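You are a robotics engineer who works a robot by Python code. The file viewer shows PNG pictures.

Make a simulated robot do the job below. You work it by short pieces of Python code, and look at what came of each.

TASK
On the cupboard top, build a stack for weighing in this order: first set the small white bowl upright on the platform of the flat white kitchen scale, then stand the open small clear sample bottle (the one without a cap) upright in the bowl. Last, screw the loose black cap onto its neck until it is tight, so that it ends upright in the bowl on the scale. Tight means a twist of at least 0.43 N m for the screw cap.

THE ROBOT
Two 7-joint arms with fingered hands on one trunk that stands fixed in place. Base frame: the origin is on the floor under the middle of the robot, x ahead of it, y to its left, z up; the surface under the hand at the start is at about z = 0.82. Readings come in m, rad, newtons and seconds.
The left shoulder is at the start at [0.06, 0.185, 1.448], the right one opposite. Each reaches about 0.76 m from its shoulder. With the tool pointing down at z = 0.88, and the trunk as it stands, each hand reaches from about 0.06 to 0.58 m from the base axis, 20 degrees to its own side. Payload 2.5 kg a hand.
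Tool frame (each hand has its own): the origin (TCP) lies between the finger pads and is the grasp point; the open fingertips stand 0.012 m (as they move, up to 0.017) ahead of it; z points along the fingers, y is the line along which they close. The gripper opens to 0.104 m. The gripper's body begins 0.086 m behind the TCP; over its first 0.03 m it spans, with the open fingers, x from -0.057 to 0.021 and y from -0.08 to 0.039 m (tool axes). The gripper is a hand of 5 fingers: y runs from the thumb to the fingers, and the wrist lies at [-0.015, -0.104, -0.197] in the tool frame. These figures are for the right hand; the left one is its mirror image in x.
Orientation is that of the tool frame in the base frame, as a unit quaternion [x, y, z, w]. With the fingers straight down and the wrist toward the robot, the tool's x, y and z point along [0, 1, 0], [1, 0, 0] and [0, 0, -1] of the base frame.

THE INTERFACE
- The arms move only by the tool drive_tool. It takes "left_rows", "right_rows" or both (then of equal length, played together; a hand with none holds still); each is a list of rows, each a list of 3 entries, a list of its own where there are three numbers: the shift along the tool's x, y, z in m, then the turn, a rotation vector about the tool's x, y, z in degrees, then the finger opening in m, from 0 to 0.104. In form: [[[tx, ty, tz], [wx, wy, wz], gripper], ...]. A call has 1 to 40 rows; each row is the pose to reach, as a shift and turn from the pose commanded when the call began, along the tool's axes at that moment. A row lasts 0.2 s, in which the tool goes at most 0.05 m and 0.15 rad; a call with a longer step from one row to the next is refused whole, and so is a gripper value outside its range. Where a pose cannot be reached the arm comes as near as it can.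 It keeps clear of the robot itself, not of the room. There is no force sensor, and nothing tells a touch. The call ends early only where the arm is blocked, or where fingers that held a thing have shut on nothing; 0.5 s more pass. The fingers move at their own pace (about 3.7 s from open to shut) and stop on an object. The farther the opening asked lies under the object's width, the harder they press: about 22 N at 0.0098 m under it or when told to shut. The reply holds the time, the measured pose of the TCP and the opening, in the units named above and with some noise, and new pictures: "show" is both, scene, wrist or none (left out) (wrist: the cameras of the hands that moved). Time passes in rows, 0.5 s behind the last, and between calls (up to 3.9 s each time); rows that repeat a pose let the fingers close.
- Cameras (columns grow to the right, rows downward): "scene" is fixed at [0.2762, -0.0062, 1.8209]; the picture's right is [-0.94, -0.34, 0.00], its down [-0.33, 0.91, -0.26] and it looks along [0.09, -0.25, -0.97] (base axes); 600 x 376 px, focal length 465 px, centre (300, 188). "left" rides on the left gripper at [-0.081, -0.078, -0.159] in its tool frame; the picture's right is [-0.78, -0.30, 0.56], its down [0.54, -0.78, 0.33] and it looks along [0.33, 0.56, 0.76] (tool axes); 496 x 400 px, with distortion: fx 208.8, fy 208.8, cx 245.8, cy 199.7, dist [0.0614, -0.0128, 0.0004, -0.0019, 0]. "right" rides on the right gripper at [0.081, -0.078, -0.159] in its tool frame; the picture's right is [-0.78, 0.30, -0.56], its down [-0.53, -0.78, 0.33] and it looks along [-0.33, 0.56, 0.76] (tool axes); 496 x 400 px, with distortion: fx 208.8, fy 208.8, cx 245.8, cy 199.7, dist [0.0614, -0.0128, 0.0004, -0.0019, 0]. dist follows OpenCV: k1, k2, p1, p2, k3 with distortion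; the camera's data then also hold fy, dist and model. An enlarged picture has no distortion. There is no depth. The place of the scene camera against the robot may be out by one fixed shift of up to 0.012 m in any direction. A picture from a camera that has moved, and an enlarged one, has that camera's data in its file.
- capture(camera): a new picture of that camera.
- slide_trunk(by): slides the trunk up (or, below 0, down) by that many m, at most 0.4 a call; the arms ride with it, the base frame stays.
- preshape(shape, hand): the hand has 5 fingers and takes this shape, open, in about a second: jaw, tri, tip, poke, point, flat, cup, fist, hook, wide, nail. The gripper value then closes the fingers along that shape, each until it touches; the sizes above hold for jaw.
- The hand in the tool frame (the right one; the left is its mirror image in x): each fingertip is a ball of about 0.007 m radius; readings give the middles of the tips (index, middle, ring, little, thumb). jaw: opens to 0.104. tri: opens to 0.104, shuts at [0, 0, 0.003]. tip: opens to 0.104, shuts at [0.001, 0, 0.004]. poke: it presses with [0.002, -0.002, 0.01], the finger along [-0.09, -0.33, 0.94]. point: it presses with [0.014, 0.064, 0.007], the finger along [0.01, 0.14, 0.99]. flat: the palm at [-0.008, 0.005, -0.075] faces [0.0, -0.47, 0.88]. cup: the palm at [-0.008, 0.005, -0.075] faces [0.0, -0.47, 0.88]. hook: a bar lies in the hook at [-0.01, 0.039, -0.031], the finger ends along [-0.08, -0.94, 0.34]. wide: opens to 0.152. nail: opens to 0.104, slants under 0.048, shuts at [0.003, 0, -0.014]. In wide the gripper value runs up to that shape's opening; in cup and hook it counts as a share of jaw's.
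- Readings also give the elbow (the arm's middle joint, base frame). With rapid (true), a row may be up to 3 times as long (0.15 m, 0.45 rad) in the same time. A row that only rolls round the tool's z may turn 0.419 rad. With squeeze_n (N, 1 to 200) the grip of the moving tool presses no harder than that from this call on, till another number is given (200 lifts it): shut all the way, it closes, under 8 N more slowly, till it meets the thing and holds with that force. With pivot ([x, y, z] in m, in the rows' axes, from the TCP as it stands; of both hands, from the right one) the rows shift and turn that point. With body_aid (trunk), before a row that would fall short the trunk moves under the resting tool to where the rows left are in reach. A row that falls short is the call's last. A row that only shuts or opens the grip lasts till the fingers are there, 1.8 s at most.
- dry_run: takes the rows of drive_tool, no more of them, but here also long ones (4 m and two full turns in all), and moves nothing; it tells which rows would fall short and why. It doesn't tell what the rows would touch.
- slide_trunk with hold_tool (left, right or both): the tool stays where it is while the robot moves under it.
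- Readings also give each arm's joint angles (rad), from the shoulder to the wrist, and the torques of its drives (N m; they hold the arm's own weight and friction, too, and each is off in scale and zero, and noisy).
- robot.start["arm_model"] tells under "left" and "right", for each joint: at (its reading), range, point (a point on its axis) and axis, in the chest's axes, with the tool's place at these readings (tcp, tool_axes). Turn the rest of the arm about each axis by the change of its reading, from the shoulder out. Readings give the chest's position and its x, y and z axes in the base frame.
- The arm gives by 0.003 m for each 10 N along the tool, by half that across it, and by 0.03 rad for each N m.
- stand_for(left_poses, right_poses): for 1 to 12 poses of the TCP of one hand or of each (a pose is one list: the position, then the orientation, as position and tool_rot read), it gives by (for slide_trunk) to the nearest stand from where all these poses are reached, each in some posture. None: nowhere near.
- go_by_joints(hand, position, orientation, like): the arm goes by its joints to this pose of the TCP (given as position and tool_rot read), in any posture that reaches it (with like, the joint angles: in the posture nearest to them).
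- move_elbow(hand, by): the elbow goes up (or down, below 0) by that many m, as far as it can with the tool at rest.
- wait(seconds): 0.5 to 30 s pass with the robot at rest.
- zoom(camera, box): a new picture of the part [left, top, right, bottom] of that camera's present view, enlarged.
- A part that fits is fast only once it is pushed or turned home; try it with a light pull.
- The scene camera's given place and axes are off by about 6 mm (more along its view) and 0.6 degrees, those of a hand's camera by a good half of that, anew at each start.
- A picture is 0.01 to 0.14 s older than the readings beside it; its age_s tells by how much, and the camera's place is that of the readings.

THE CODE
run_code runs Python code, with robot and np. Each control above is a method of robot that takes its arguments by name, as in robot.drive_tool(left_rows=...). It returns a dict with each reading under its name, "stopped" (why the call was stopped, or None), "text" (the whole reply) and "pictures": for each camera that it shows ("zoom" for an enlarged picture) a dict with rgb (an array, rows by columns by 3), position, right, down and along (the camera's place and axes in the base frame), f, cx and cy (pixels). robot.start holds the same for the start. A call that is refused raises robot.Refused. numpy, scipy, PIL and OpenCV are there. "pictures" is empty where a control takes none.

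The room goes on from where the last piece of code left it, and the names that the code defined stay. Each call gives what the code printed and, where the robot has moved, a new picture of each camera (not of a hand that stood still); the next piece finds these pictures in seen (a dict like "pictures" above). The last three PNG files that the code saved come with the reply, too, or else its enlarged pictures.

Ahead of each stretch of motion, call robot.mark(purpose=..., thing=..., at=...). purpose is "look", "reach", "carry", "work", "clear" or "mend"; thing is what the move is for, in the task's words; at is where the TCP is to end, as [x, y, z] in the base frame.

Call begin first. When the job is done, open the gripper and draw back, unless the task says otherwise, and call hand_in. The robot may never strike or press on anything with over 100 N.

Request:
begin()

```text
The code runs in /workdir/runs/start0.
time: 0.0
left_position: [0.545, -0.0904, 1.2453]
left_tool_rot: [0.706, 0.708, 0.0, 0.0]
left_gripper_width: 0.1035
left_shape: jaw
left_fingertips: [[-0.0055, 0.0579, 0.0036], [0.0107, 0.0591, 0.0043], [0.028, 0.0605, 0.0002], [0.0432, 0.0572, -0.0195], [-0.0003, -0.0592, 0.0017]]
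left_joint angles: [1.587, -0.019, -1.618, 1.187, -2.157, 1.323, -1.843]
left_joint torques: [11.21, 0.04, 3.18, 0.55, -0.67, -0.42, -0.04]
left_elbow: [0.3319, 0.1609, 1.452]
right_position: [0.3349, -0.3713, 1.1657]
right_tool_rot: [0.707, 0.707, 0.0, 0.0]
right_gripper_width: 0.1036
right_shape: jaw
right_fingertips: [[0.0062, 0.0582, 0.0029], [-0.0118, 0.0589, 0.0037], [-0.0281, 0.0592, 0.0005], [-0.0422, 0.0567, -0.019], [-0.0004, -0.0598, 0.0026]]
right_joint angles: [0.358, 1.95, -1.005, 2.194, 0.784, -0.346, 1.023]
right_joint torques: [3.5, 6.36, 3.84, 0.13, -0.22, 0.41, 0.02]
right_elbow: [0.0414, -0.4409, 1.5324]
trunk travel left (down, up): [-0.843, 0.097]
chest position: [0.0007, 0.0009, 1.4483]
chest axes: [[1.0, 0.0, 0.0], [0.0, 1.0, 0.0], [0.0, 0.0, 1.0]]
at 0 s; pictures: scene, right, left
```

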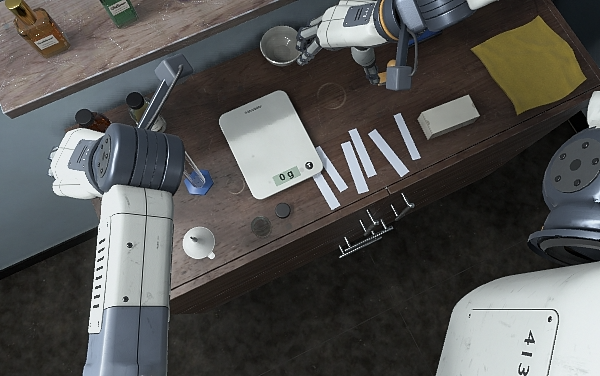

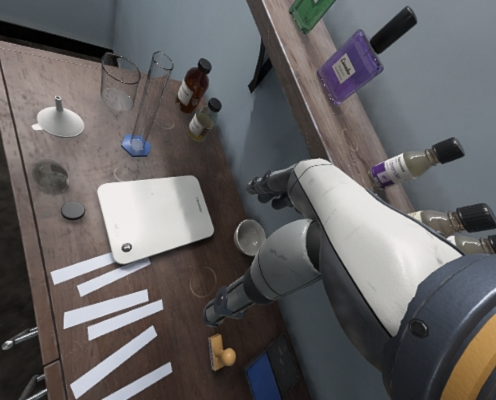

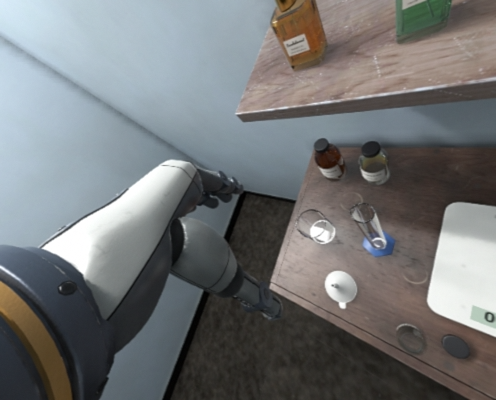

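```python
import json, os
from PIL import Image
s=robot.start
print(s.keys())
for k,v in s['pictures'].items():
    print(k,{a:b for a,b in v.items() if a!='rgb'})
print(s['arm_model'])
def save(p,n):
    Image.fromarray(p['rgb']).save(n)
z1=robot.zoom(camera='scene',box=[230,180,310,250]); 
print({a:b for a,b in z1['pictures']['zoom'].items() if a!='rgb'}, z1['pictures']['zoom']['rgb'].shape)
z2=robot.zoom(camera='scene',box=[240,10,340,90])
z3=robot.zoom(camera='scene',box=[190,70,350,220])
```

```text
dict_keys(['stopped', 'text', 'time', 'left_position', 'left_tool_rot', 'left_gripper_width', 'left_shape', 'left_fingertips', 'left_joint angles', 'left_joint torques', 'left_elbow', 'right_position', 'right_tool_rot', 'right_gripper_width', 'right_shape', 'right_fingertips', 'right_joint angles', 'right_joint torques', 'right_elbow', 'trunk travel left (down, up)', 'chest position', 'chest axes', 'pictures', 'arm_model'])
scene {'position': array([ 0.2762, -0.0062,  1.8209]), 'right': array([-0.9414, -0.3372,  0.    ]), 'down': array([-0.3256,  0.9088, -0.2608]), 'along': array([ 0.088 , -0.2455, -0.9654]), 'f': 465.3, 'cx': 300.0, 'cy': 188.0, 'age_s': 0.043}
right {'position': array([ 0.2581, -0.2894,  1.3228]), 'right': array([ 0.2972, -0.7761,  0.5562]), 'down': array([-0.7768, -0.5353, -0.3318]), 'along': array([ 0.5552, -0.3335, -0.7619]), 'f': 208.8, 'cx': 245.8, 'cy': 199.7, 'fy': 208.8, 'dist': array([ 0.0614, -0.0128,  0.0004, -0.0019,  0.    ]), 'model': 'radial', 'age_s': 0.02}
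left {'position': array([ 0.4666, -0.1738,  1.4037]), 'right': array([-0.2956, -0.7755, -0.5579]), 'down': array([-0.7764,  0.5353, -0.3326]), 'along': array([ 0.5566,  0.3348, -0.7603]), 'f': 208.8, 'cx': 245.8, 'cy': 199.7, 'fy': 208.8, 'dist': array([ 0.0614, -0.0128,  0.0004, -0.0019,  0.    ]), 'model': 'radial', 'age_s': 0.02}
{'left': {'at': [1.5865, -0.0192, -1.61844, 1.187, -2.15688, 1.32313, -1.84342], 'range': [[-1.15192, 2.96706], [-0.40143, 2.56563], [-2.56563, 2.56563], [0.03491, 2.51327], [-2.86234, 2.86234], [-2.00713, 2.00713], [-3.00197, 3.00197]], 'point': [[0.06, 0.1262, 0.0], [0.06, 0.185, 0.0], [0.141, 0.1834, 0.0013], [0.3295, 0.1598, 0.0033], [0.3779, 0.0893, 0.0007], [0.4411, -0.0757, -0.0061], [0.4742, -0.0756, -0.05]], 'axis': [[0.0, -1.0, 0.0], [-0.0157, 0.0, 0.9999], [-0.9997, 0.0192, -0.0157], [0.0166, 0.0477, -0.9987], [-0.3573, 0.9332, 0.0386], [0.7688, 0.2704, 0.5795], [-0.6018, -0.0007, 0.7987]], 'slides': [False, False, False, False, False, False, False], 'tcp': [0.5455, -0.0906, -0.2033], 'tool_axes': [[-0.0012, 1.0, -0.0001], [1.0, 0.0012, -0.0001], [-0.0001, -0.0001, -1.0]]}, 'right': {'at': [0.35867, 1.94901, -1.00479, 2.19336, 0.78435, -0.34523, 1.02224], 'range': [[-1.15192, 2.96706], [-0.40143, 2.56563], [-2.56563, 2.56563], [0.03491, 2.51327], [-2.86234, 2.86234], [-2.00713, 2.00713], [-3.00197, 3.00197]], 'point': [[0.06, -0.1262, 0.0], [0.06, -0.185, 0.0], [0.0495, -0.2603, 0.028], [0.0405, -0.4422, 0.0824], [0.1063, -0.4369, 0.028], [0.2314, -0.3858, -0.0861], [0.2645, -0.3858, -0.13]], 'axis': [[0.0, -1.0, 0.0], [-0.9364, 0.0, -0.351], [-0.1296, -0.9293, 0.3458], [0.6154, 0.198, 0.7629], [0.7072, 0.2887, -0.6454], [0.6815, -0.5214, 0.5135], [0.6018, -0.0001, -0.7986]], 'slides': [False, False, False, False, False, False, False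], 'tcp': [0.3358, -0.3709, -0.2834], 'tool_axes': [[0.0, 1.0, -0.0001], [1.0, 0.0, 0.0], [0.0, -0.0001, -1.0]]}}
{'position': array([ 0.2762, -0.0062,  1.8209]), 'right': array([-0.9414, -0.3372,  0.    ]), 'down': array([-0.3256,  0.9088, -0.2608]), 'along': array([ 0.088 , -0.2455, -0.9654]), 'f': 2499.4, 'cx': 461.1, 'cy': 43.0, 'age_s': 0.043} (376, 600, 3)
at 0 s; pictures: 002_zoom.png, 003_zoom.png, 004_zoom.png
```

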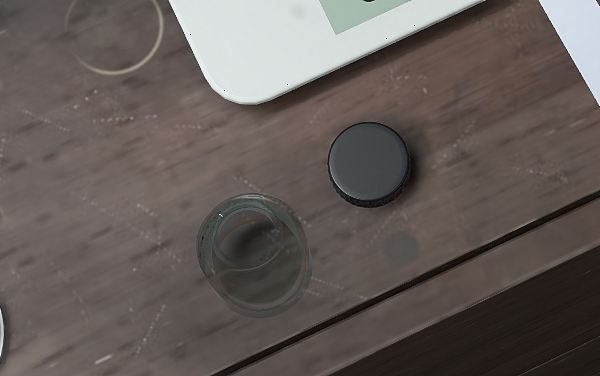

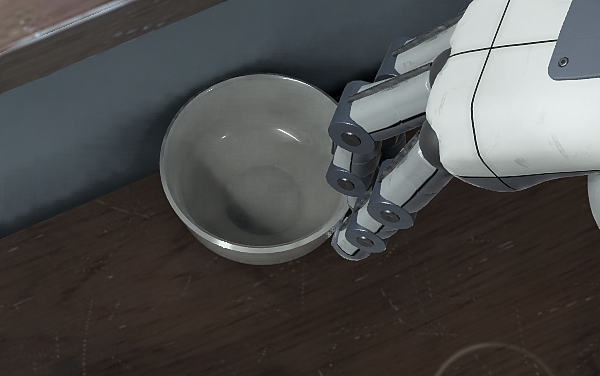

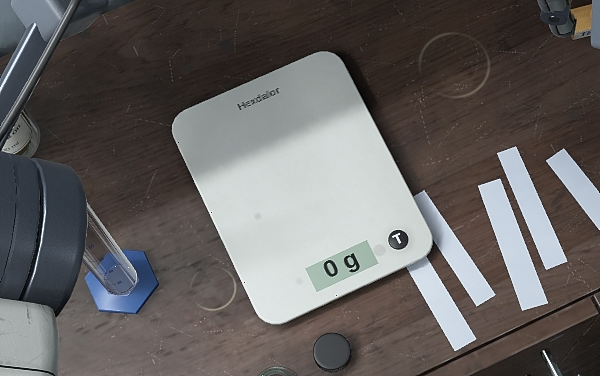

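```python
Z={}
def zoom(cam,box,name):
    r=robot.zoom(camera=cam,box=box); p=r['pictures']['zoom']; Z[name]=p; return p
Z['s_bc']=z1['pictures']['zoom'];Z['s_bowl']=z2['pictures']['zoom'];Z['s_scale']=z3['pictures']['zoom']
zoom('right',[20,150,110,230],'r_bc')
zoom('right',[215,205,295,270],'r_bowl')
zoom('left',[385,305,485,385],'l_bc')
for k in ['r_bc','r_bowl','l_bc']: print({a:b for a,b in Z[k].items() if a!='rgb'},Z[k]['rgb'].shape)
```

```text
{'position': array([ 0.2581, -0.2894,  1.3228]), 'right': array([ 0.2972, -0.7761,  0.5562]), 'down': array([-0.7768, -0.5353, -0.3318]), 'along': array([ 0.5552, -0.3335, -0.7619]), 'f': 1056.6, 'cx': 1122.9, 'cy': 244.8, 'age_s': 0.02} (394, 496, 3)
{'position': array([ 0.2581, -0.2894,  1.3228]), 'right': array([ 0.2972, -0.7761,  0.5562]), 'down': array([-0.7768, -0.5353, -0.3318]), 'along': array([ 0.5552, -0.3335, -0.7619]), 'f': 1276.6, 'cx': 191.8, 'cy': -32.5, 'age_s': 0.02} (394, 496, 3)
{'position': array([ 0.4666, -0.1738,  1.4037]), 'right': array([-0.2956, -0.7755, -0.5579]), 'down': array([-0.7764,  0.5353, -0.3326]), 'along': array([ 0.5566,  0.3348, -0.7603]), 'f': 1072.8, 'cx': -676.0, 'cy': -511.4, 'age_s': 0.02} (394, 496, 3)
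at 0 s; pictures: 005_zoom.png, 006_zoom.png, 007_zoom.png
```

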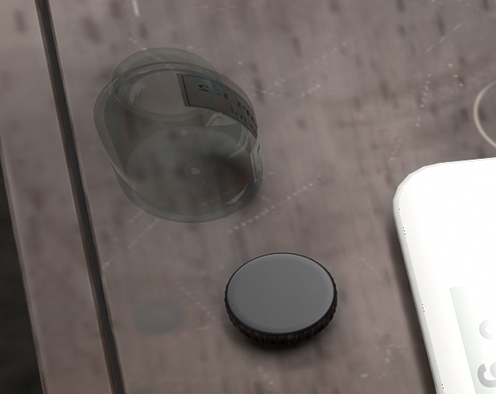

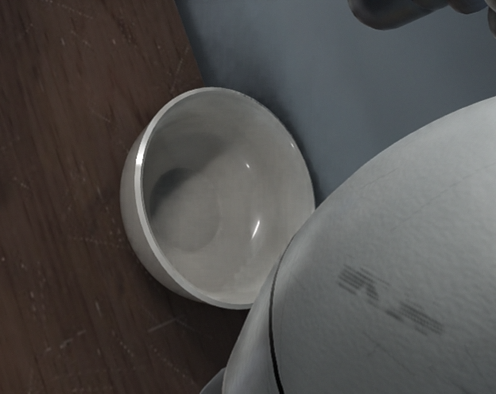

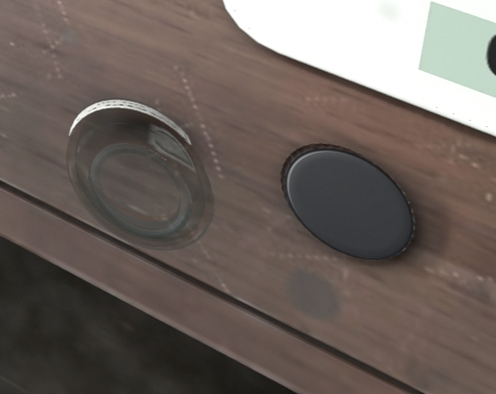

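```python
import cv2
from scipy.spatial.transform import Rotation as R
from scipy.optimize import least_squares
np.set_printoptions(precision=4,suppress=True,linewidth=160)
def ray(p,u,v):
    fy=p.get('fy',p['f'])
    if 'dist' in p and p['dist'] is not None:
        K=np.array([[p['f'],0,p['cx']],[0,fy,p['cy']],[0,0,1]])
        x,y=cv2.undistortPoints(np.array([[[u,v]]],float),K,np.array(p['dist']))[0,0]
    else: x=(u-p['cx'])/p['f'];y=(v-p['cy'])/fy
    d=x*np.array(p['right'])+y*np.array(p['down'])+np.array(p['along'])
    return np.array(p['position']),d/np.linalg.norm(d)
def onz(p,u,v,z):
    o,d=ray(p,u,v);return o+d*(z-o[2])/d[2]
def tri(*obs):
    A=np.zeros((3,3));b=np.zeros(3);rs=[]
    for p,u,v in obs:
        o,d=ray(p,u,v);M=np.eye(3)-np.outer(d,d);A+=M;b+=M@o;rs.append((o,M))
    x=np.linalg.solve(A,b)
    return x,[round(float(np.linalg.norm(M@(x-o))),4) for o,M in rs]
def proj(p,X):
    X=np.atleast_2d(X)-np.array(p['position'])
    c=np.stack([X@np.array(p['right']),X@np.array(p['down']),X@np.array(p['along'])],1)
    x=c[:,0]/c[:,2];y=c[:,1]/c[:,2]
    if 'dist' in p and p['dist'] is not None:
        k1,k2,p1,p2,k3=p['dist'];r2=x*x+y*y;f=1+k1*r2+k2*r2**2+k3*r2**3
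        x,y=x*f+2*p1*x*y+p2*(r2+2*x*x),y*f+p1*(r2+2*y*y)+2*p2*x*y
    return np.stack([p['f']*x+p['cx'],p.get('fy',p['f'])*y+p['cy']],1)
print('cap top',tri((Z['s_bc'],369,160),(Z['r_bc'],280,292),(Z['l_bc'],350,205)))
print('cap top RL',tri((Z['r_bc'],280,292),(Z['l_bc'],350,205)))
print('bowl rim',tri((Z['s_bowl'],259,162),(Z['r_bowl'],226,198)))
P0=robot.start['pictures']
print('T button',tri((Z['s_scale'],398,239),(P0['right'],126.5,247)))
zoom('right',[85,160,225,275],'r_scale')
zoom('left',[400,190,496,350],'l_scale')
zoom('scene',[245,210,277,242],'s_bot')
```

```text
cap top (array([ 0.376 , -0.1916,  0.8514]), [0.0075, 0.0089, 0.0015])
cap top RL (array([ 0.373 , -0.1888,  0.8372]), [0.0041, 0.0041])
bowl rim (array([ 0.5374, -0.5927,  0.7941]), [0.0068, 0.0068])
T button (array([ 0.3534, -0.2998,  0.8663]), [0.0089, 0.0089])
at 0 s; pictures: 008_zoom.png, 009_zoom.png, 010_zoom.png
```

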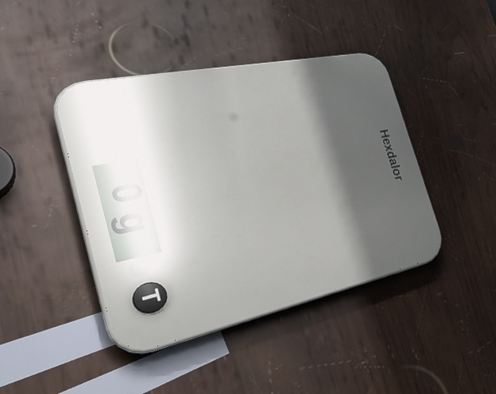

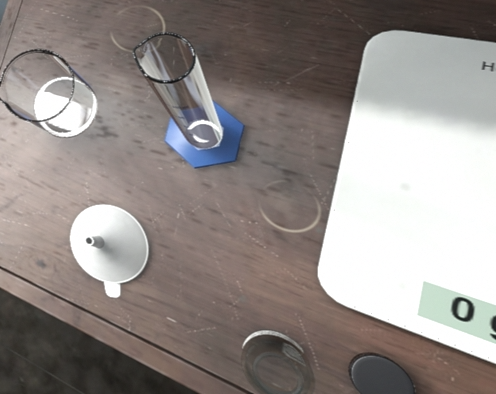

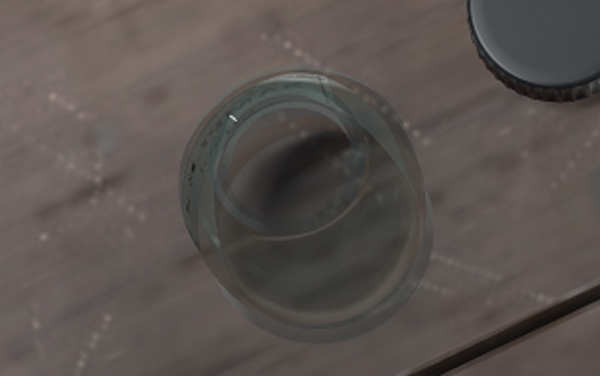

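```python
def tiles(cam,box,nx,ny):
    out=[];l,t,r,b=box;w=(r-l)/nx;h=(b-t)/ny
    for i in range(nx):
        for j in range(ny):
            bb=[int(l+i*w),int(t+j*h),int(l+(i+1)*w),int(t+(j+1)*h)]
            p=robot.zoom(camera=cam,box=bb)['pictures']['zoom'];p['cam']=cam;out.append(p)
    return out
def ortho(ps,z,xr,yr,res):
    xs=np.arange(xr[1],xr[0],-res);ys=np.arange(yr[1],yr[0],-res)
    X,Y=np.meshgrid(xs,ys,indexing='ij');W=np.stack([X.ravel(),Y.ravel(),np.full(X.size,z)],1)
    out=np.zeros(X.shape+(3,),np.uint8);best=np.full(X.shape,-1.0)
    for p in ps:
        uv=proj(p,W).reshape(X.shape+(2,)).astype(np.float32);H,Wd=p['rgb'].shape[:2]
        dep=((W-p['position'])@p['along']).reshape(X.shape)
        m=np.minimum(np.minimum(uv[...,0],Wd-1-uv[...,0]),np.minimum(uv[...,1],H-1-uv[...,1]));m[dep<0.01]=-5
        im=cv2.remap(p['rgb'],uv[...,0]-0.5,uv[...,1]-0.5,cv2.INTER_LINEAR)
        k=(m>best)&(m>1);out[k]=im[k];best[k]=m[k]
    return out
T0={'scene':tiles('scene',[60,0,600,320],4,4),'right':tiles('right',[0,40,300,400],3,4),'left':tiles('left',[260,130,496,400],3,4)}
xr=(0.0,0.8);yr=(-0.8,0.1)
O={k:ortho(v,0.82,xr,yr,0.0007) for k,v in T0.items()}
for k in O: Image.fromarray(O[k]).save(f'o_{k}.png')
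print(O['scene'].shape)
```

```text
(1143, 1286, 3)
at 0 s; pictures: o_scene.png, o_right.png, o_left.png
```

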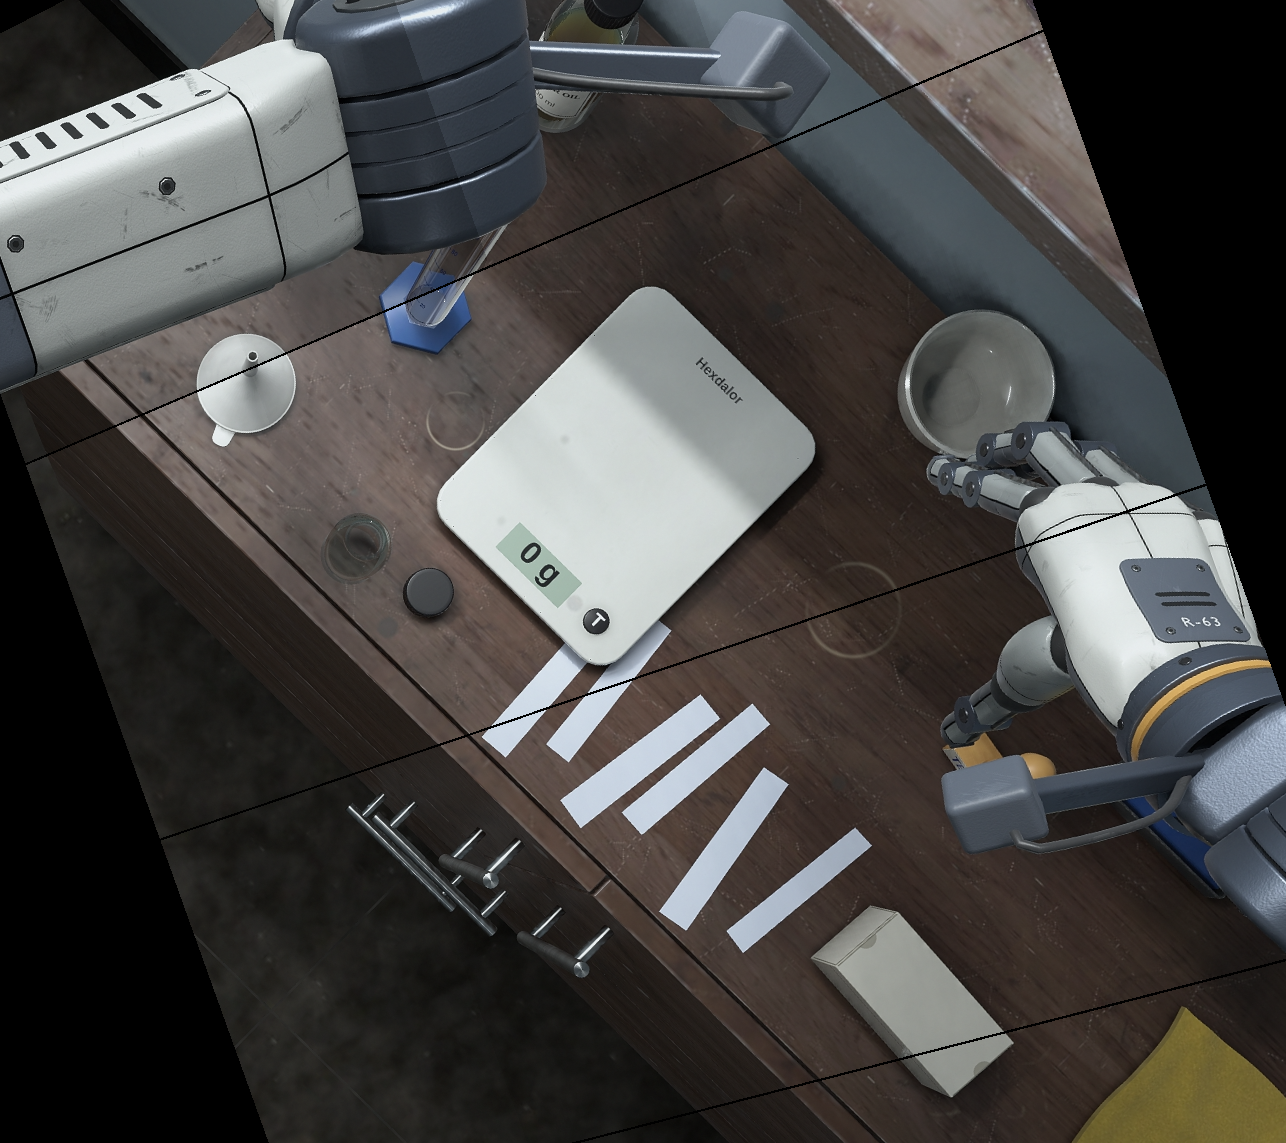

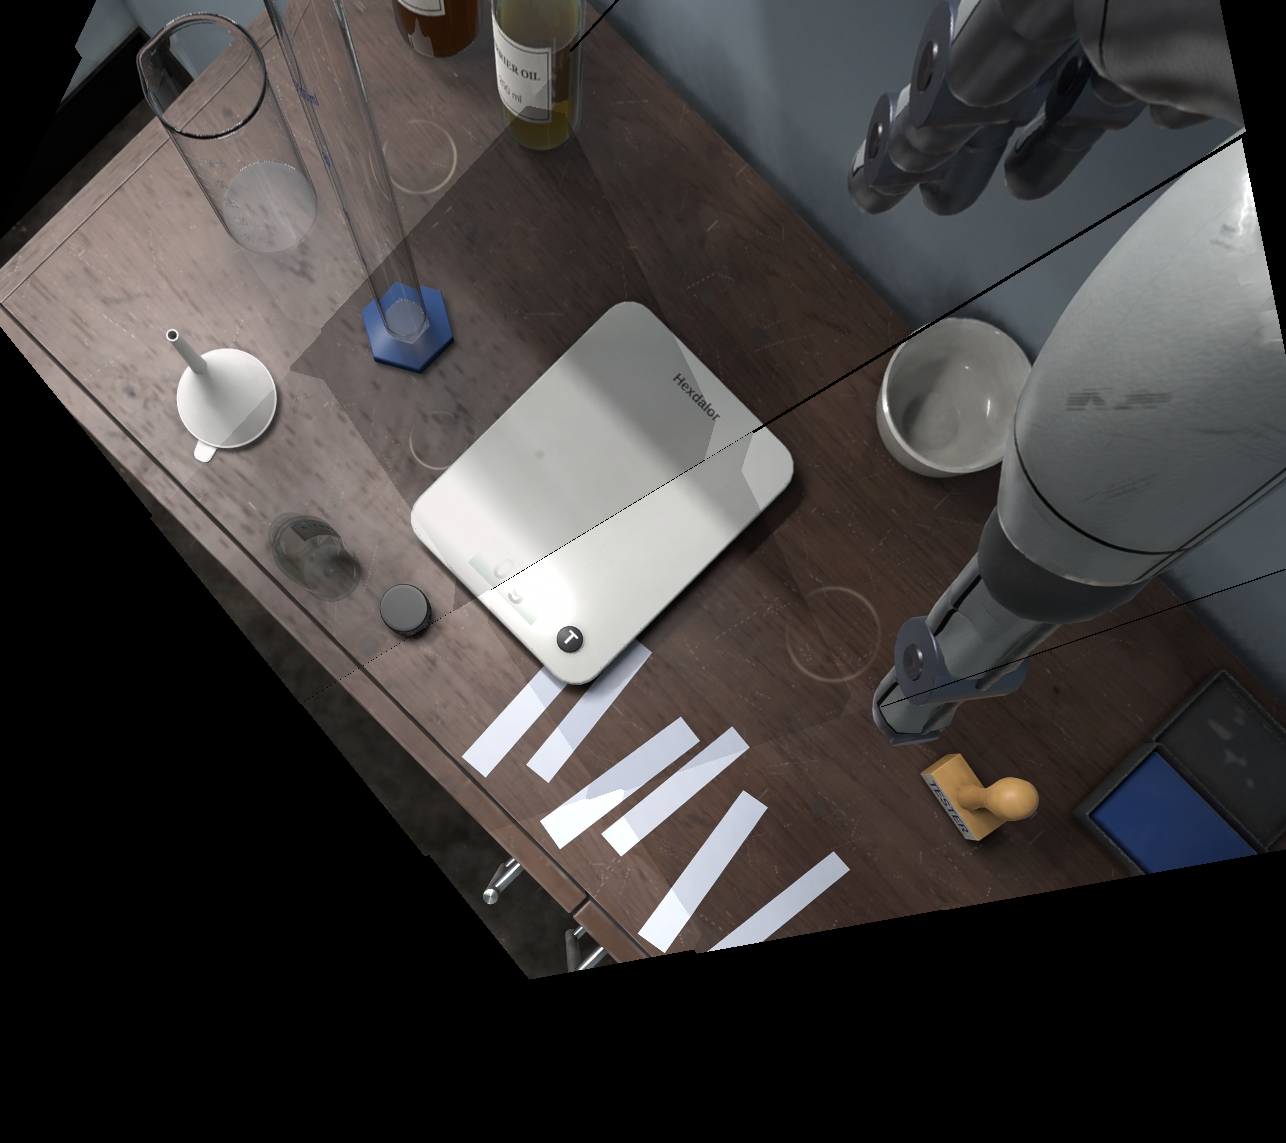

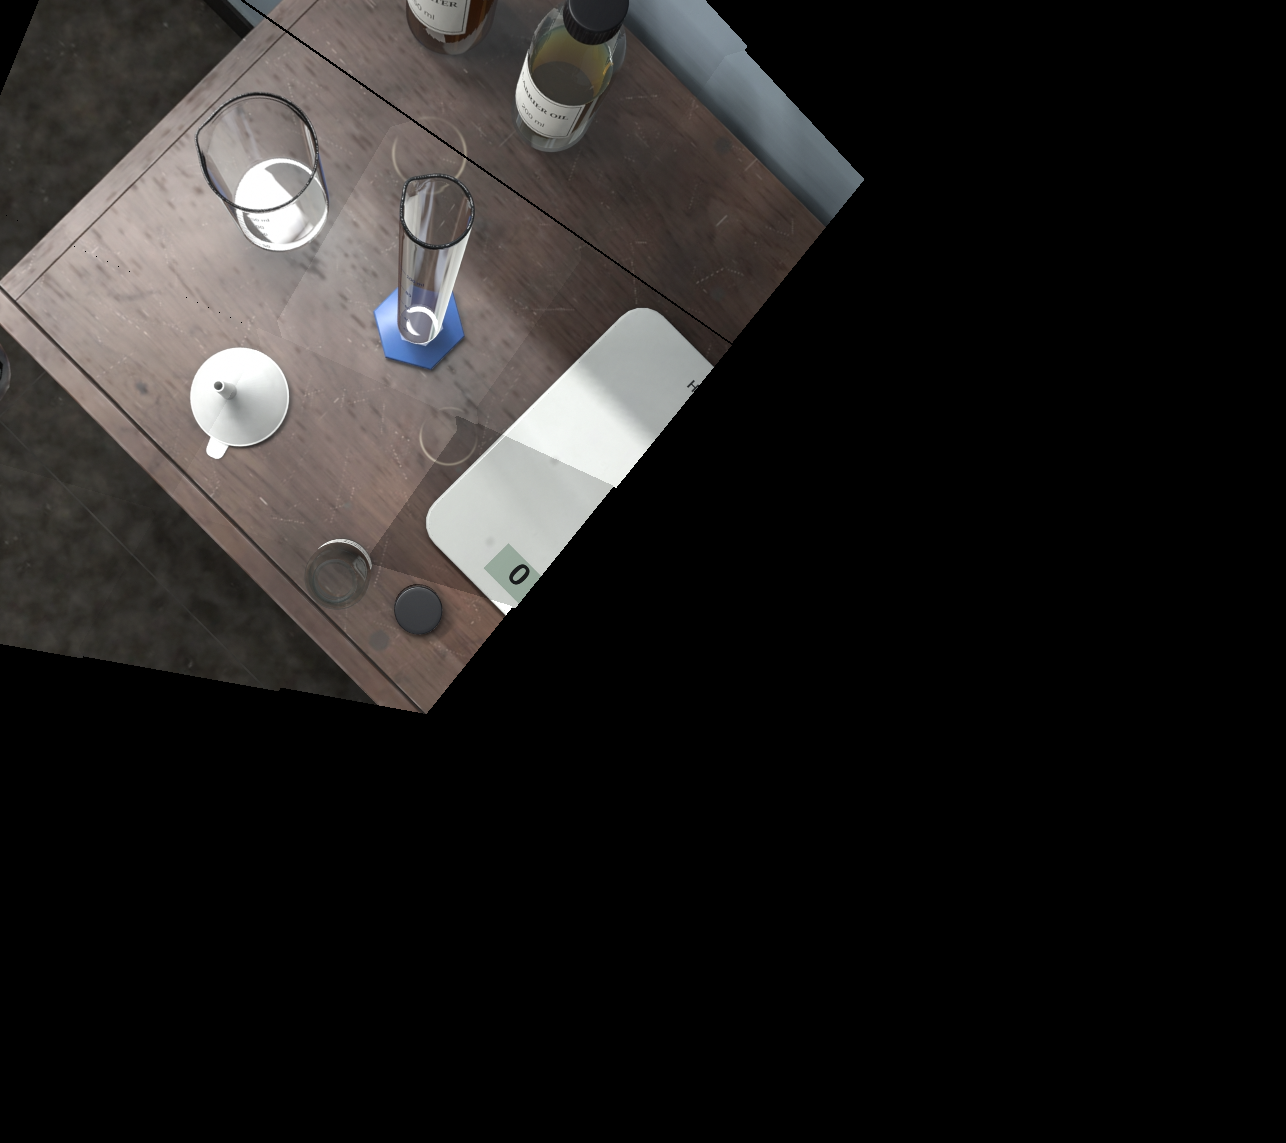

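```python
CAL={'scene':np.zeros(6),'left':np.zeros(6),'right':np.zeros(6)}
def cor(p,cam=None,cal=None):
    cam=cam or p['cam'];c=(cal or CAL)[cam]
    Rm=np.stack([p['right'],p['down'],p['along']],1)
    U,_,Vt=np.linalg.svd(Rm);Rm=U@Vt
    q=dict(p);q['position']=np.array(p['position'])+Rm@c[:3];R2=Rm@R.from_rotvec(c[3:]).as_matrix()
    q['right'],q['down'],q['along']=R2[:,0],R2[:,1],R2[:,2];return q
def hp(im):
    g=cv2.cvtColor(im,cv2.COLOR_RGB2GRAY).astype(np.float32);m=(im.sum(2)>0).astype(np.float32)
    g=np.log(g+8)
    a=cv2.GaussianBlur(g*m,(0,0),1.2)/(cv2.GaussianBlur(m,(0,0),1.2)+1e-6);b=cv2.GaussianBlur(g*m,(0,0),6)/(cv2.GaussianBlur(m,(0,0),6)+1e-6)
    return np.clip((a-b)*m,-0.12,0.12),m
def match_views(va,vb,z,xr,yr,res=0.0007,hw=28,sr=45,th=0.5,step=36):
    ca=[cor(p) for p in va];cb=[cor(p) for p in vb]
    Ia=ortho(ca,z,xr,yr,res);A,ma=hp(Ia);B,mb=hp(ortho(cb,z,xr,yr,res));out=[]
    for i in range(hw+sr,A.shape[0]-hw-sr,step):
        for j in range(hw+sr,A.shape[1]-hw-sr,step):
            if ma[i-hw:i+hw+1,j-hw:j+hw+1].mean()<0.93 or mb[i-hw:i+hw+1,j-hw:j+hw+1].mean()<0.9: continue
            c=cv2.matchTemplate(B[i-hw-sr:i+hw+sr+1,j-hw-sr:j+hw+sr+1],A[i-hw:i+hw+1,j-hw:j+hw+1],cv2.TM_CCOEFF_NORMED)
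            a,b=np.unravel_index(c.argmax(),c.shape)
            if c[a,b]<th or min(a,b)<3 or max(a,b)>2*sr-3: continue
            c2=c.copy();c2[max(a-5,0):a+6,max(b-5,0):b+6]=-1
            if c2.max()>0.8*c[a,b]: continue
            da=0.5*(c[a-1,b]-c[a+1,b])/(c[a-1,b]-2*c[a,b]+c[a+1,b]);db=0.5*(c[a,b-1]-c[a,b+1])/(c[a,b-1]-2*c[a,b]+c[a,b+1])
            Pa=np.array([xr[1]-i*res,yr[1]-j*res,z]);Pb=np.array([xr[1]-(i+a+da-sr)*res,yr[1]-(j+b+db-sr)*res,z])
            def loc(p,P):
                d=P-p['position'];d=np.array([d@p['right'],d@p['down'],d@p['along']]);return d/np.linalg.norm(d)
            out.append((loc(ca[0],Pa),loc(cb[0],Pb),Pa))
    return dict(a={k:v for k,v in va[0].items() if k!='rgb'},b={k:v for k,v in vb[0].items() if k!='rgb'},da=np.array([o[0] for o in out]),db=np.array([o[1] for o in out]),P=np.array([o[2] for o in out]))
M=[match_views(T0[a],T0[b],0.82,xr,yr) for a,b in [('scene','right'),('scene','left'),('right','left')]]
print([len(m['da']) for m in M])
def hit(p,d,z):
    D=d@np.stack([p['right'],p['down'],p['along']]);return p['position']+D*((z-p['position'][2])/D[:,2])[:,None]
EXTRA=[]
def solve(M):
    global H
    def un(x): return {'scene':x[:6],'left':x[6:12],'right':x[12:18]},x[18]
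    def f(x,raw=False):
        cal,h=un(x);r=[]
        for m in M:
            if len(m['da'])==0: continue
            e=(hit(cor(m['a'],cal=cal),m['da'],h)-hit(cor(m['b'],cal=cal),m['db'],h))[:,:2]
            if raw: r.append(e);continue
            e=e/0.0005;n=np.linalg.norm(e,axis=1,keepdims=True)+1e-9
            r.append((e*np.sqrt(np.log1p(n*n))/n).ravel()*min(1,np.sqrt(40/len(e))))
        if raw: return r
        for g in EXTRA: r.append(g(cal,h))
        r+= [x[:3]/np.array([.007,.007,.01]),x[3:6]/0.008,x[6:9]/0.003,x[9:12]/0.005,x[12:15]/0.003,x[15:18]/0.005,[(h-0.82)/0.005]]
        return np.concatenate(r)
    x0=np.r_[CAL['scene'],CAL['left'],CAL['right'],0.82]
    s=least_squares(f,x0,x_scale=0.003);cal,H=un(s.x)
    sd=np.sqrt(np.diag(np.linalg.inv(s.jac.T@s.jac)))
    print(cal,H,'\nsd',sd)
    print([ (len(e),np.round(np.median(np.linalg.norm(e,axis=1)),5)) for e in f(s.x,True)])
    return cal
CAL=solve(M)
```

```text
[166, 88, 98]
{'scene': array([ 0.0004,  0.0023,  0.0011, -0.0076,  0.0073,  0.0085]), 'left': array([-0.001 ,  0.0014, -0.0012, -0.0006, -0.0013, -0.0015]), 'right': array([ 0.0008,  0.    ,  0.0025,  0.0013,  0.0075, -0.0033])} 0.8220124424041965 
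sd [0.003  0.0029 0.0049 0.0024 0.0027 0.0031 0.0023 0.0023 0.002  0.0031 0.0032 0.0029 0.0022 0.0023 0.002  0.0023 0.0019 0.0026 0.0042]
[(166, np.float64(0.00029)), (88, np.float64(0.00031)), (98, np.float64(0.0004))]
at 0 s; pictures: none, as the robot has not moved
```

```python
for k in Z: Z[k]['cam']={'s':'scene','r':'right','l':'left'}[k[0]]
def zoom(cam,box,name):
    r=robot.zoom(camera=cam,box=[int(round(b)) for b in box]); p=r['pictures']['zoom'];p['cam']=cam; Z[name]=p; return p
C=lambda n:cor(Z[n])
print('cap top',tri((C('s_bc'),369,160),(C('r_bc'),280,292),(C('l_bc'),350,205)))
print('bowl rim',tri((C('s_bowl'),259,162),(C('r_bowl'),226,198)))
print('T',tri((C('s_scale'),398,239),(C('r_scale'),150,297)))
print('spot',tri((C('s_scale'),257.5,216),(C('r_scale'),233,117),(C('l_scale'),405,186)))
def big(n,s=2.5):
    im=Z[n]['rgb'];im=cv2.resize(im,None,fx=s,fy=s,interpolation=cv2.INTER_CUBIC);return im
def enh(im):
    lo,hi=np.percentile(im,[0.5,97]);return np.clip((im.astype(float)-lo)/(hi-lo)*255,0,255).astype(np.uint8)
zoom('right',[26,155,76,198],'r_bot');zoom('left',[388,318,434,358],'l_bot')
for n in ['r_bot','l_bot','s_bot']: Image.fromarray(enh(big(n,2))).save(n+'.png')
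```

```text
cap top (array([ 0.374 , -0.1909,  0.8378]), [0.0001, 0.0003, 0.0003])
bowl rim (array([ 0.5084, -0.5573,  0.8538]), [0.0003, 0.0003])
T (array([ 0.3524, -0.3028,  0.8429]), [0.0002, 0.0002])
spot (array([ 0.4769, -0.283 ,  0.8395]), [0.0003, 0.0005, 0.0003])
at 0 s; pictures: r_bot.png, l_bot.png, s_bot.png
```

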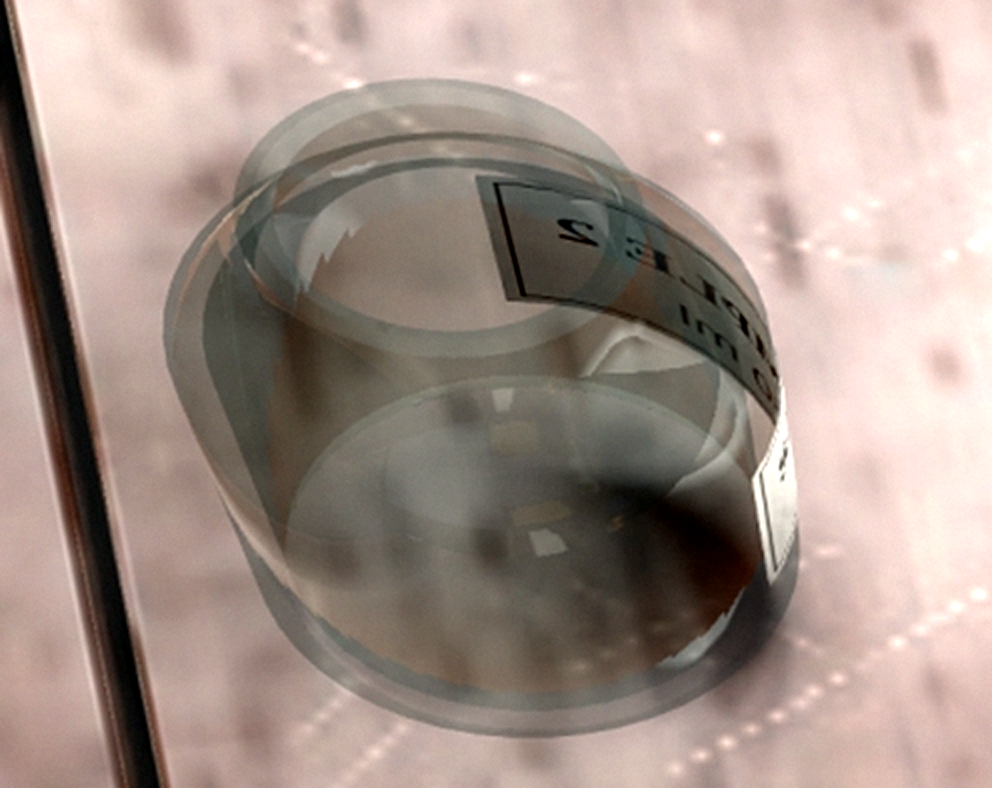

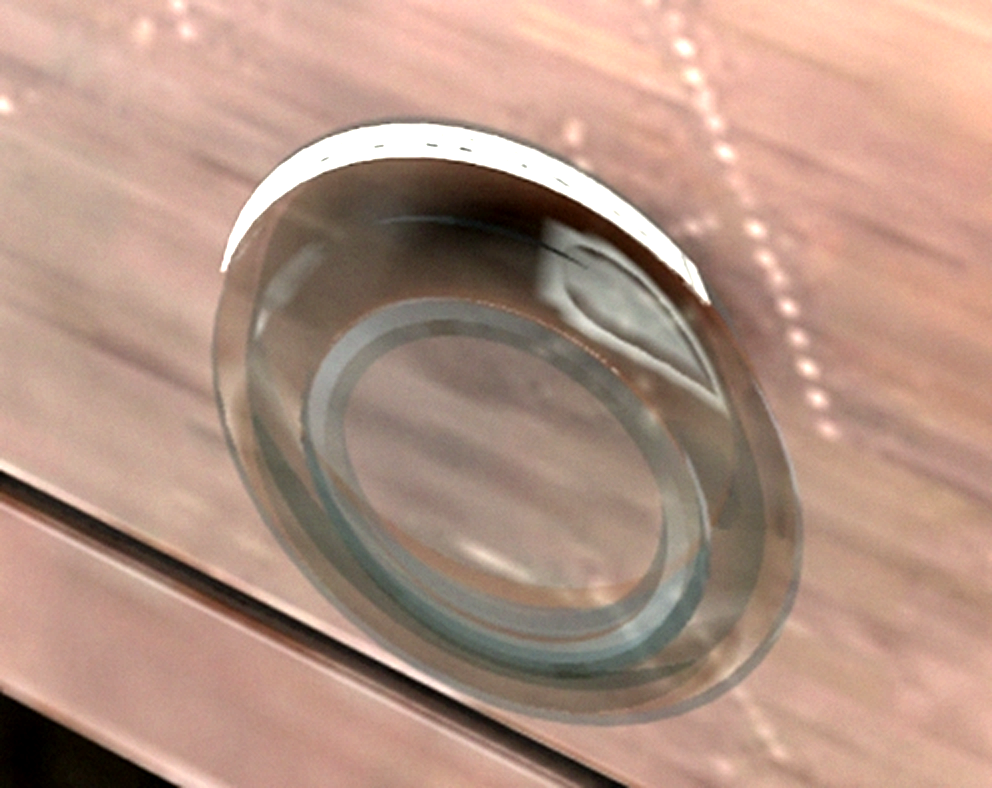

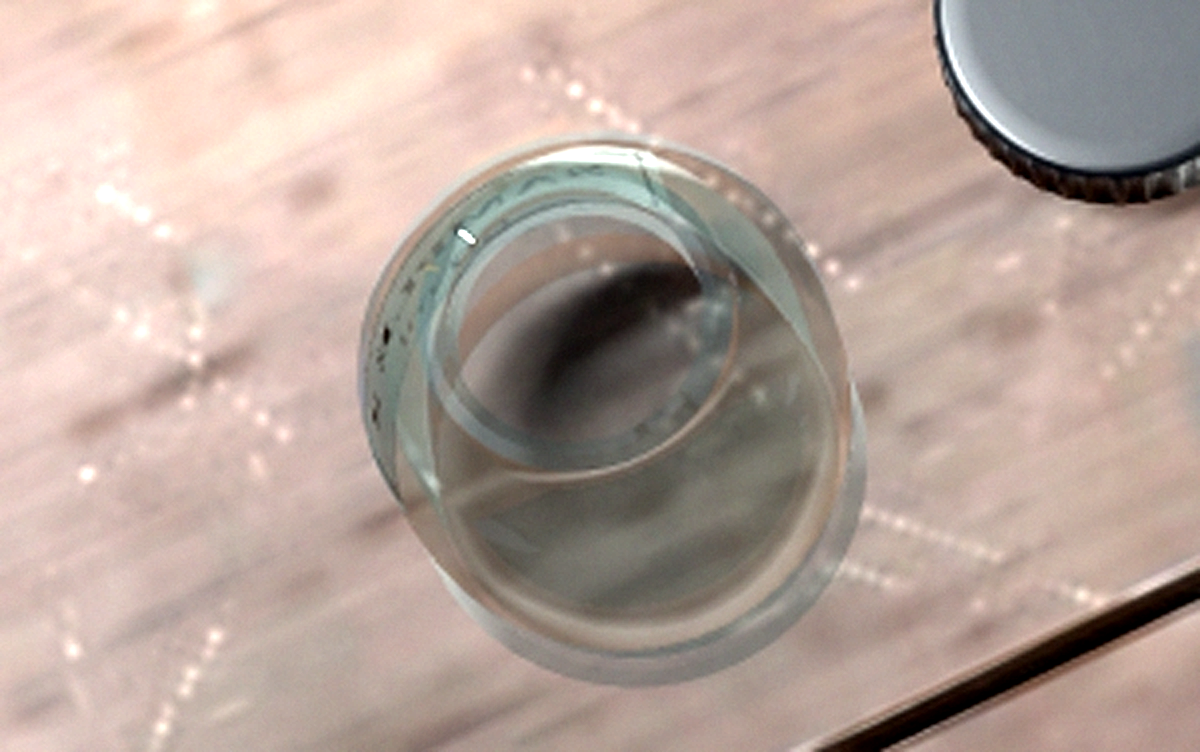

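```python
def fitcirc(obs,x0,fixz=None):
    def f(x):
        z=fixz if fixz else x[2]
        return [np.linalg.norm(onz(C(n),u/s,v/s,z)[:2]-x[:2])-x[3] for n,s,pts in obs for u,v in pts]+[1e-4*(x[2]-x0[2])]
    r=least_squares(f,x0,x_scale=0.01);return r.x,np.abs(r.fun).max()
neck=fitcirc([('r_bot',2,[(425,78),(300,111),(235,195),(560,115),(620,172),(455,358),(570,330),(330,330)]),
 ('l_bot',2,[(450,298),(340,340),(303,410),(600,358),(690,460),(710,540),(660,625),(560,655)])],[.4,-.14,.87,.015]);print('neck',neck)
base=fitcirc([('r_bot',2,[(530,736),(400,715),(300,650),(680,705),(770,635),(798,560)]),('s_bot',2,[(630,686),(520,655),(450,590),(760,650),(840,570),(866,470)])],[.4,-.14,H,.02],H);print('base',base)
sh=fitcirc([('r_bot',2,[(163,325),(185,250),(225,208),(700,215),(755,290)]),('l_bot',2,[(802,540),(770,650),(700,706),(600,724),(450,685),(310,580)]),('s_bot',2,[(590,131),(450,180),(375,290),(720,165),(800,245)])],[.4,-.14,.86,.02]);print('shoulder',sh)
rim=fitcirc([('s_bowl',1,[(265,73),(215,84),(176,116),(160,163),(178,216),(215,243),(255,252),(300,243),(335,97)]),('r_bowl',1,[(210,87),(165,103),(140,145),(135,185),(150,243),(190,293),(235,309),(260,103),(298,147),(315,200)])],[.5,-.55,.86,.05]);print('rim',rim)
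cap=fitcirc([('s_bc',1,[(369,122),(328,162),(411,162),(340,133),(399,133)]),('r_bc',1,[(280,252),(224,295),(337,295),(242,264),(320,265)]),('l_bc',1,[(370,260),(415,228),(325,246),(292,210),(402,251)])],[.37,-.19,.838,.017]);print('cap',cap)
def overlay(n,circs,s=2,lines=[],pts=[],fn=None,e=False):
    im=big(n,s);im=enh(im) if e else im;im=np.ascontiguousarray(im);p=C(n);t=np.linspace(0,2*np.pi,60)
    for x,y,z,r in circs:
        uv=proj(p,np.stack([x+r*np.cos(t),y+r*np.sin(t),z+0*t],1))*s
        for u,v in uv: cv2.circle(im,(int(round(u)),int(round(v))),1,(255,0,0),-1)
    for L in lines: cv2.polylines(im,[np.round(proj(p,np.array(L))*s).astype(np.int32)],False,(0,255,0),1)
    for P in pts:
        u,v=proj(p,np.array(P))[0]*s;cv2.drawMarker(im,(int(u),int(v)),(255,255,0),cv2.MARKER_CROSS,12,1)
    Image.fromarray(im).save((fn or n)+'.png')
b=rim[0]
overlay('r_bowl',[b,[b[0],b[1],H,0.025]]);overlay('s_bowl',[b,[b[0],b[1],H,0.025]])
for uv in [(52,84),(384,48),(446,272),(113,365)]: print(onz(C('r_scale'),*uv,0.8395))
```

```text
neck (array([ 0.4022, -0.1379,  0.8983,  0.0133]), np.float64(0.0010279928337710697))
base (array([ 0.4019, -0.1378,  0.822 ,  0.0204]), np.float64(0.0005199361340034563))
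shoulder (array([ 0.4018, -0.138 ,  0.8755,  0.0206]), np.float64(0.0003008155636258225))
rim (array([ 0.5046, -0.5518,  0.865 ,  0.0497]), np.float64(0.0013664765703387677))
cap (array([ 0.3741, -0.1909,  0.8344,  0.0167]), np.float64(0.00038162130613822107))
[ 0.4355 -0.1898  0.8395]
[ 0.5922 -0.3437  0.8395]
[ 0.457  -0.4654  0.8395]
[ 0.3128 -0.3067  0.8395]
at 0 s; pictures: r_bowl.png, s_bowl.png
```

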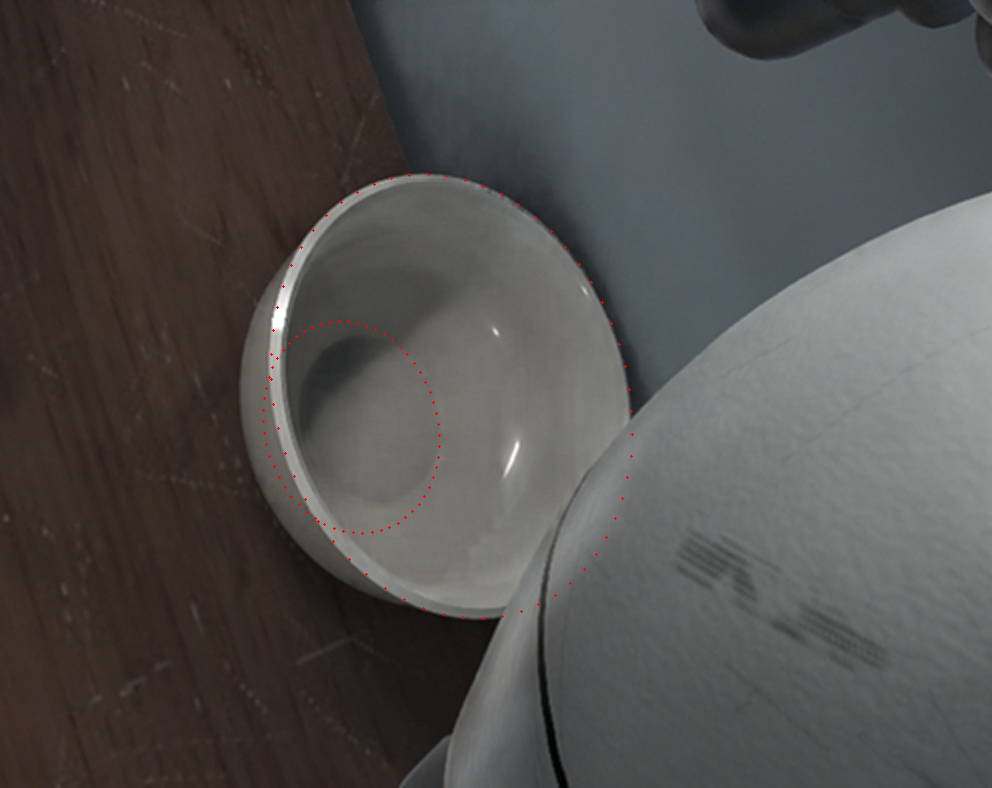

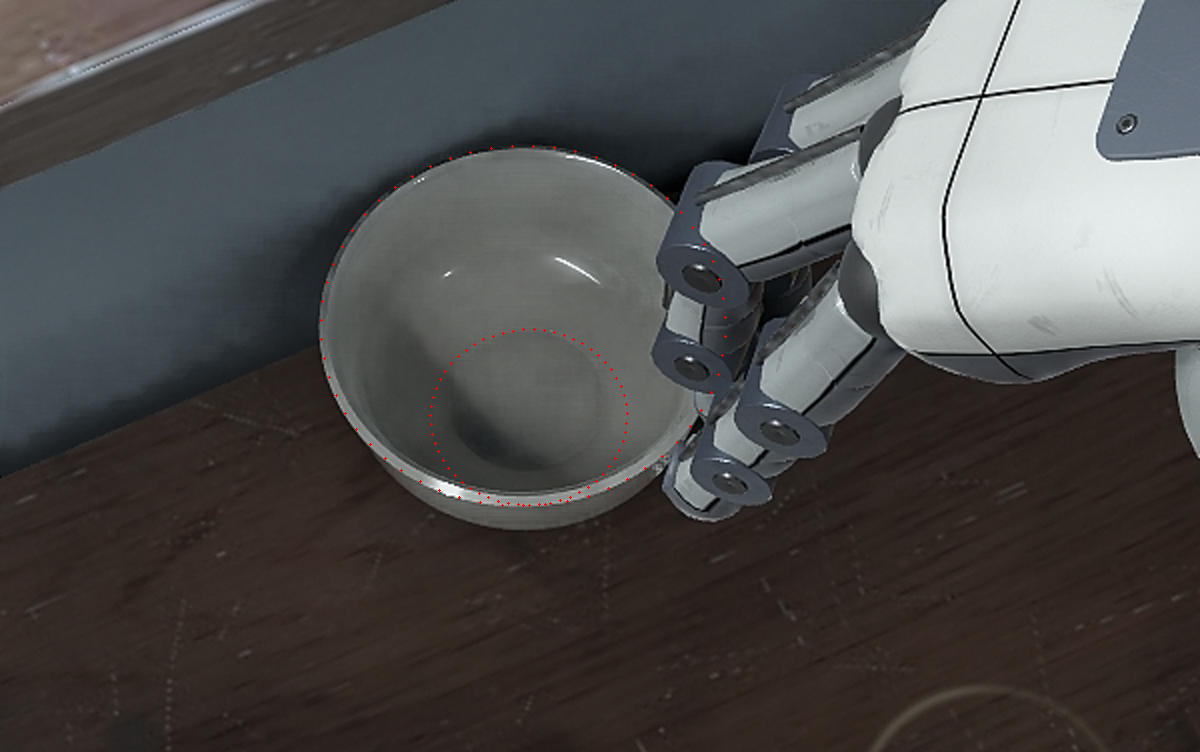

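```python
for k in P0: P0[k]['cam']=k; Z['0'+k]=P0[k]
zoom('scene',[0,0,300,130],'s_shelf');zoom('right',[220,0,440,230],'r_shelf');zoom('left',[220,0,496,200],'l_shelf')
for n in ['s_shelf','r_shelf','l_shelf']: Image.fromarray(big(n,2)).save(n+'.png')
print(onz(C('s_bowl'),0,238,H),onz(C('s_bowl'),159,172,H),onz(C('r_bowl'),175,0,H),onz(C('r_bowl'),203,85,H),onz(C('0left'),309,149,H),onz(C('0left'),490,147,H))
```

```text
[ 0.6254 -0.4916  0.822 ] [ 0.5624 -0.5535  0.822 ] [ 0.6051 -0.5118  0.822 ] [ 0.572  -0.5427  0.822 ] [ 0.9159 -0.1905  0.822 ] [ 0.6516 -0.4661  0.822 ]
at 0 s; pictures: s_shelf.png, r_shelf.png, l_shelf.png
```

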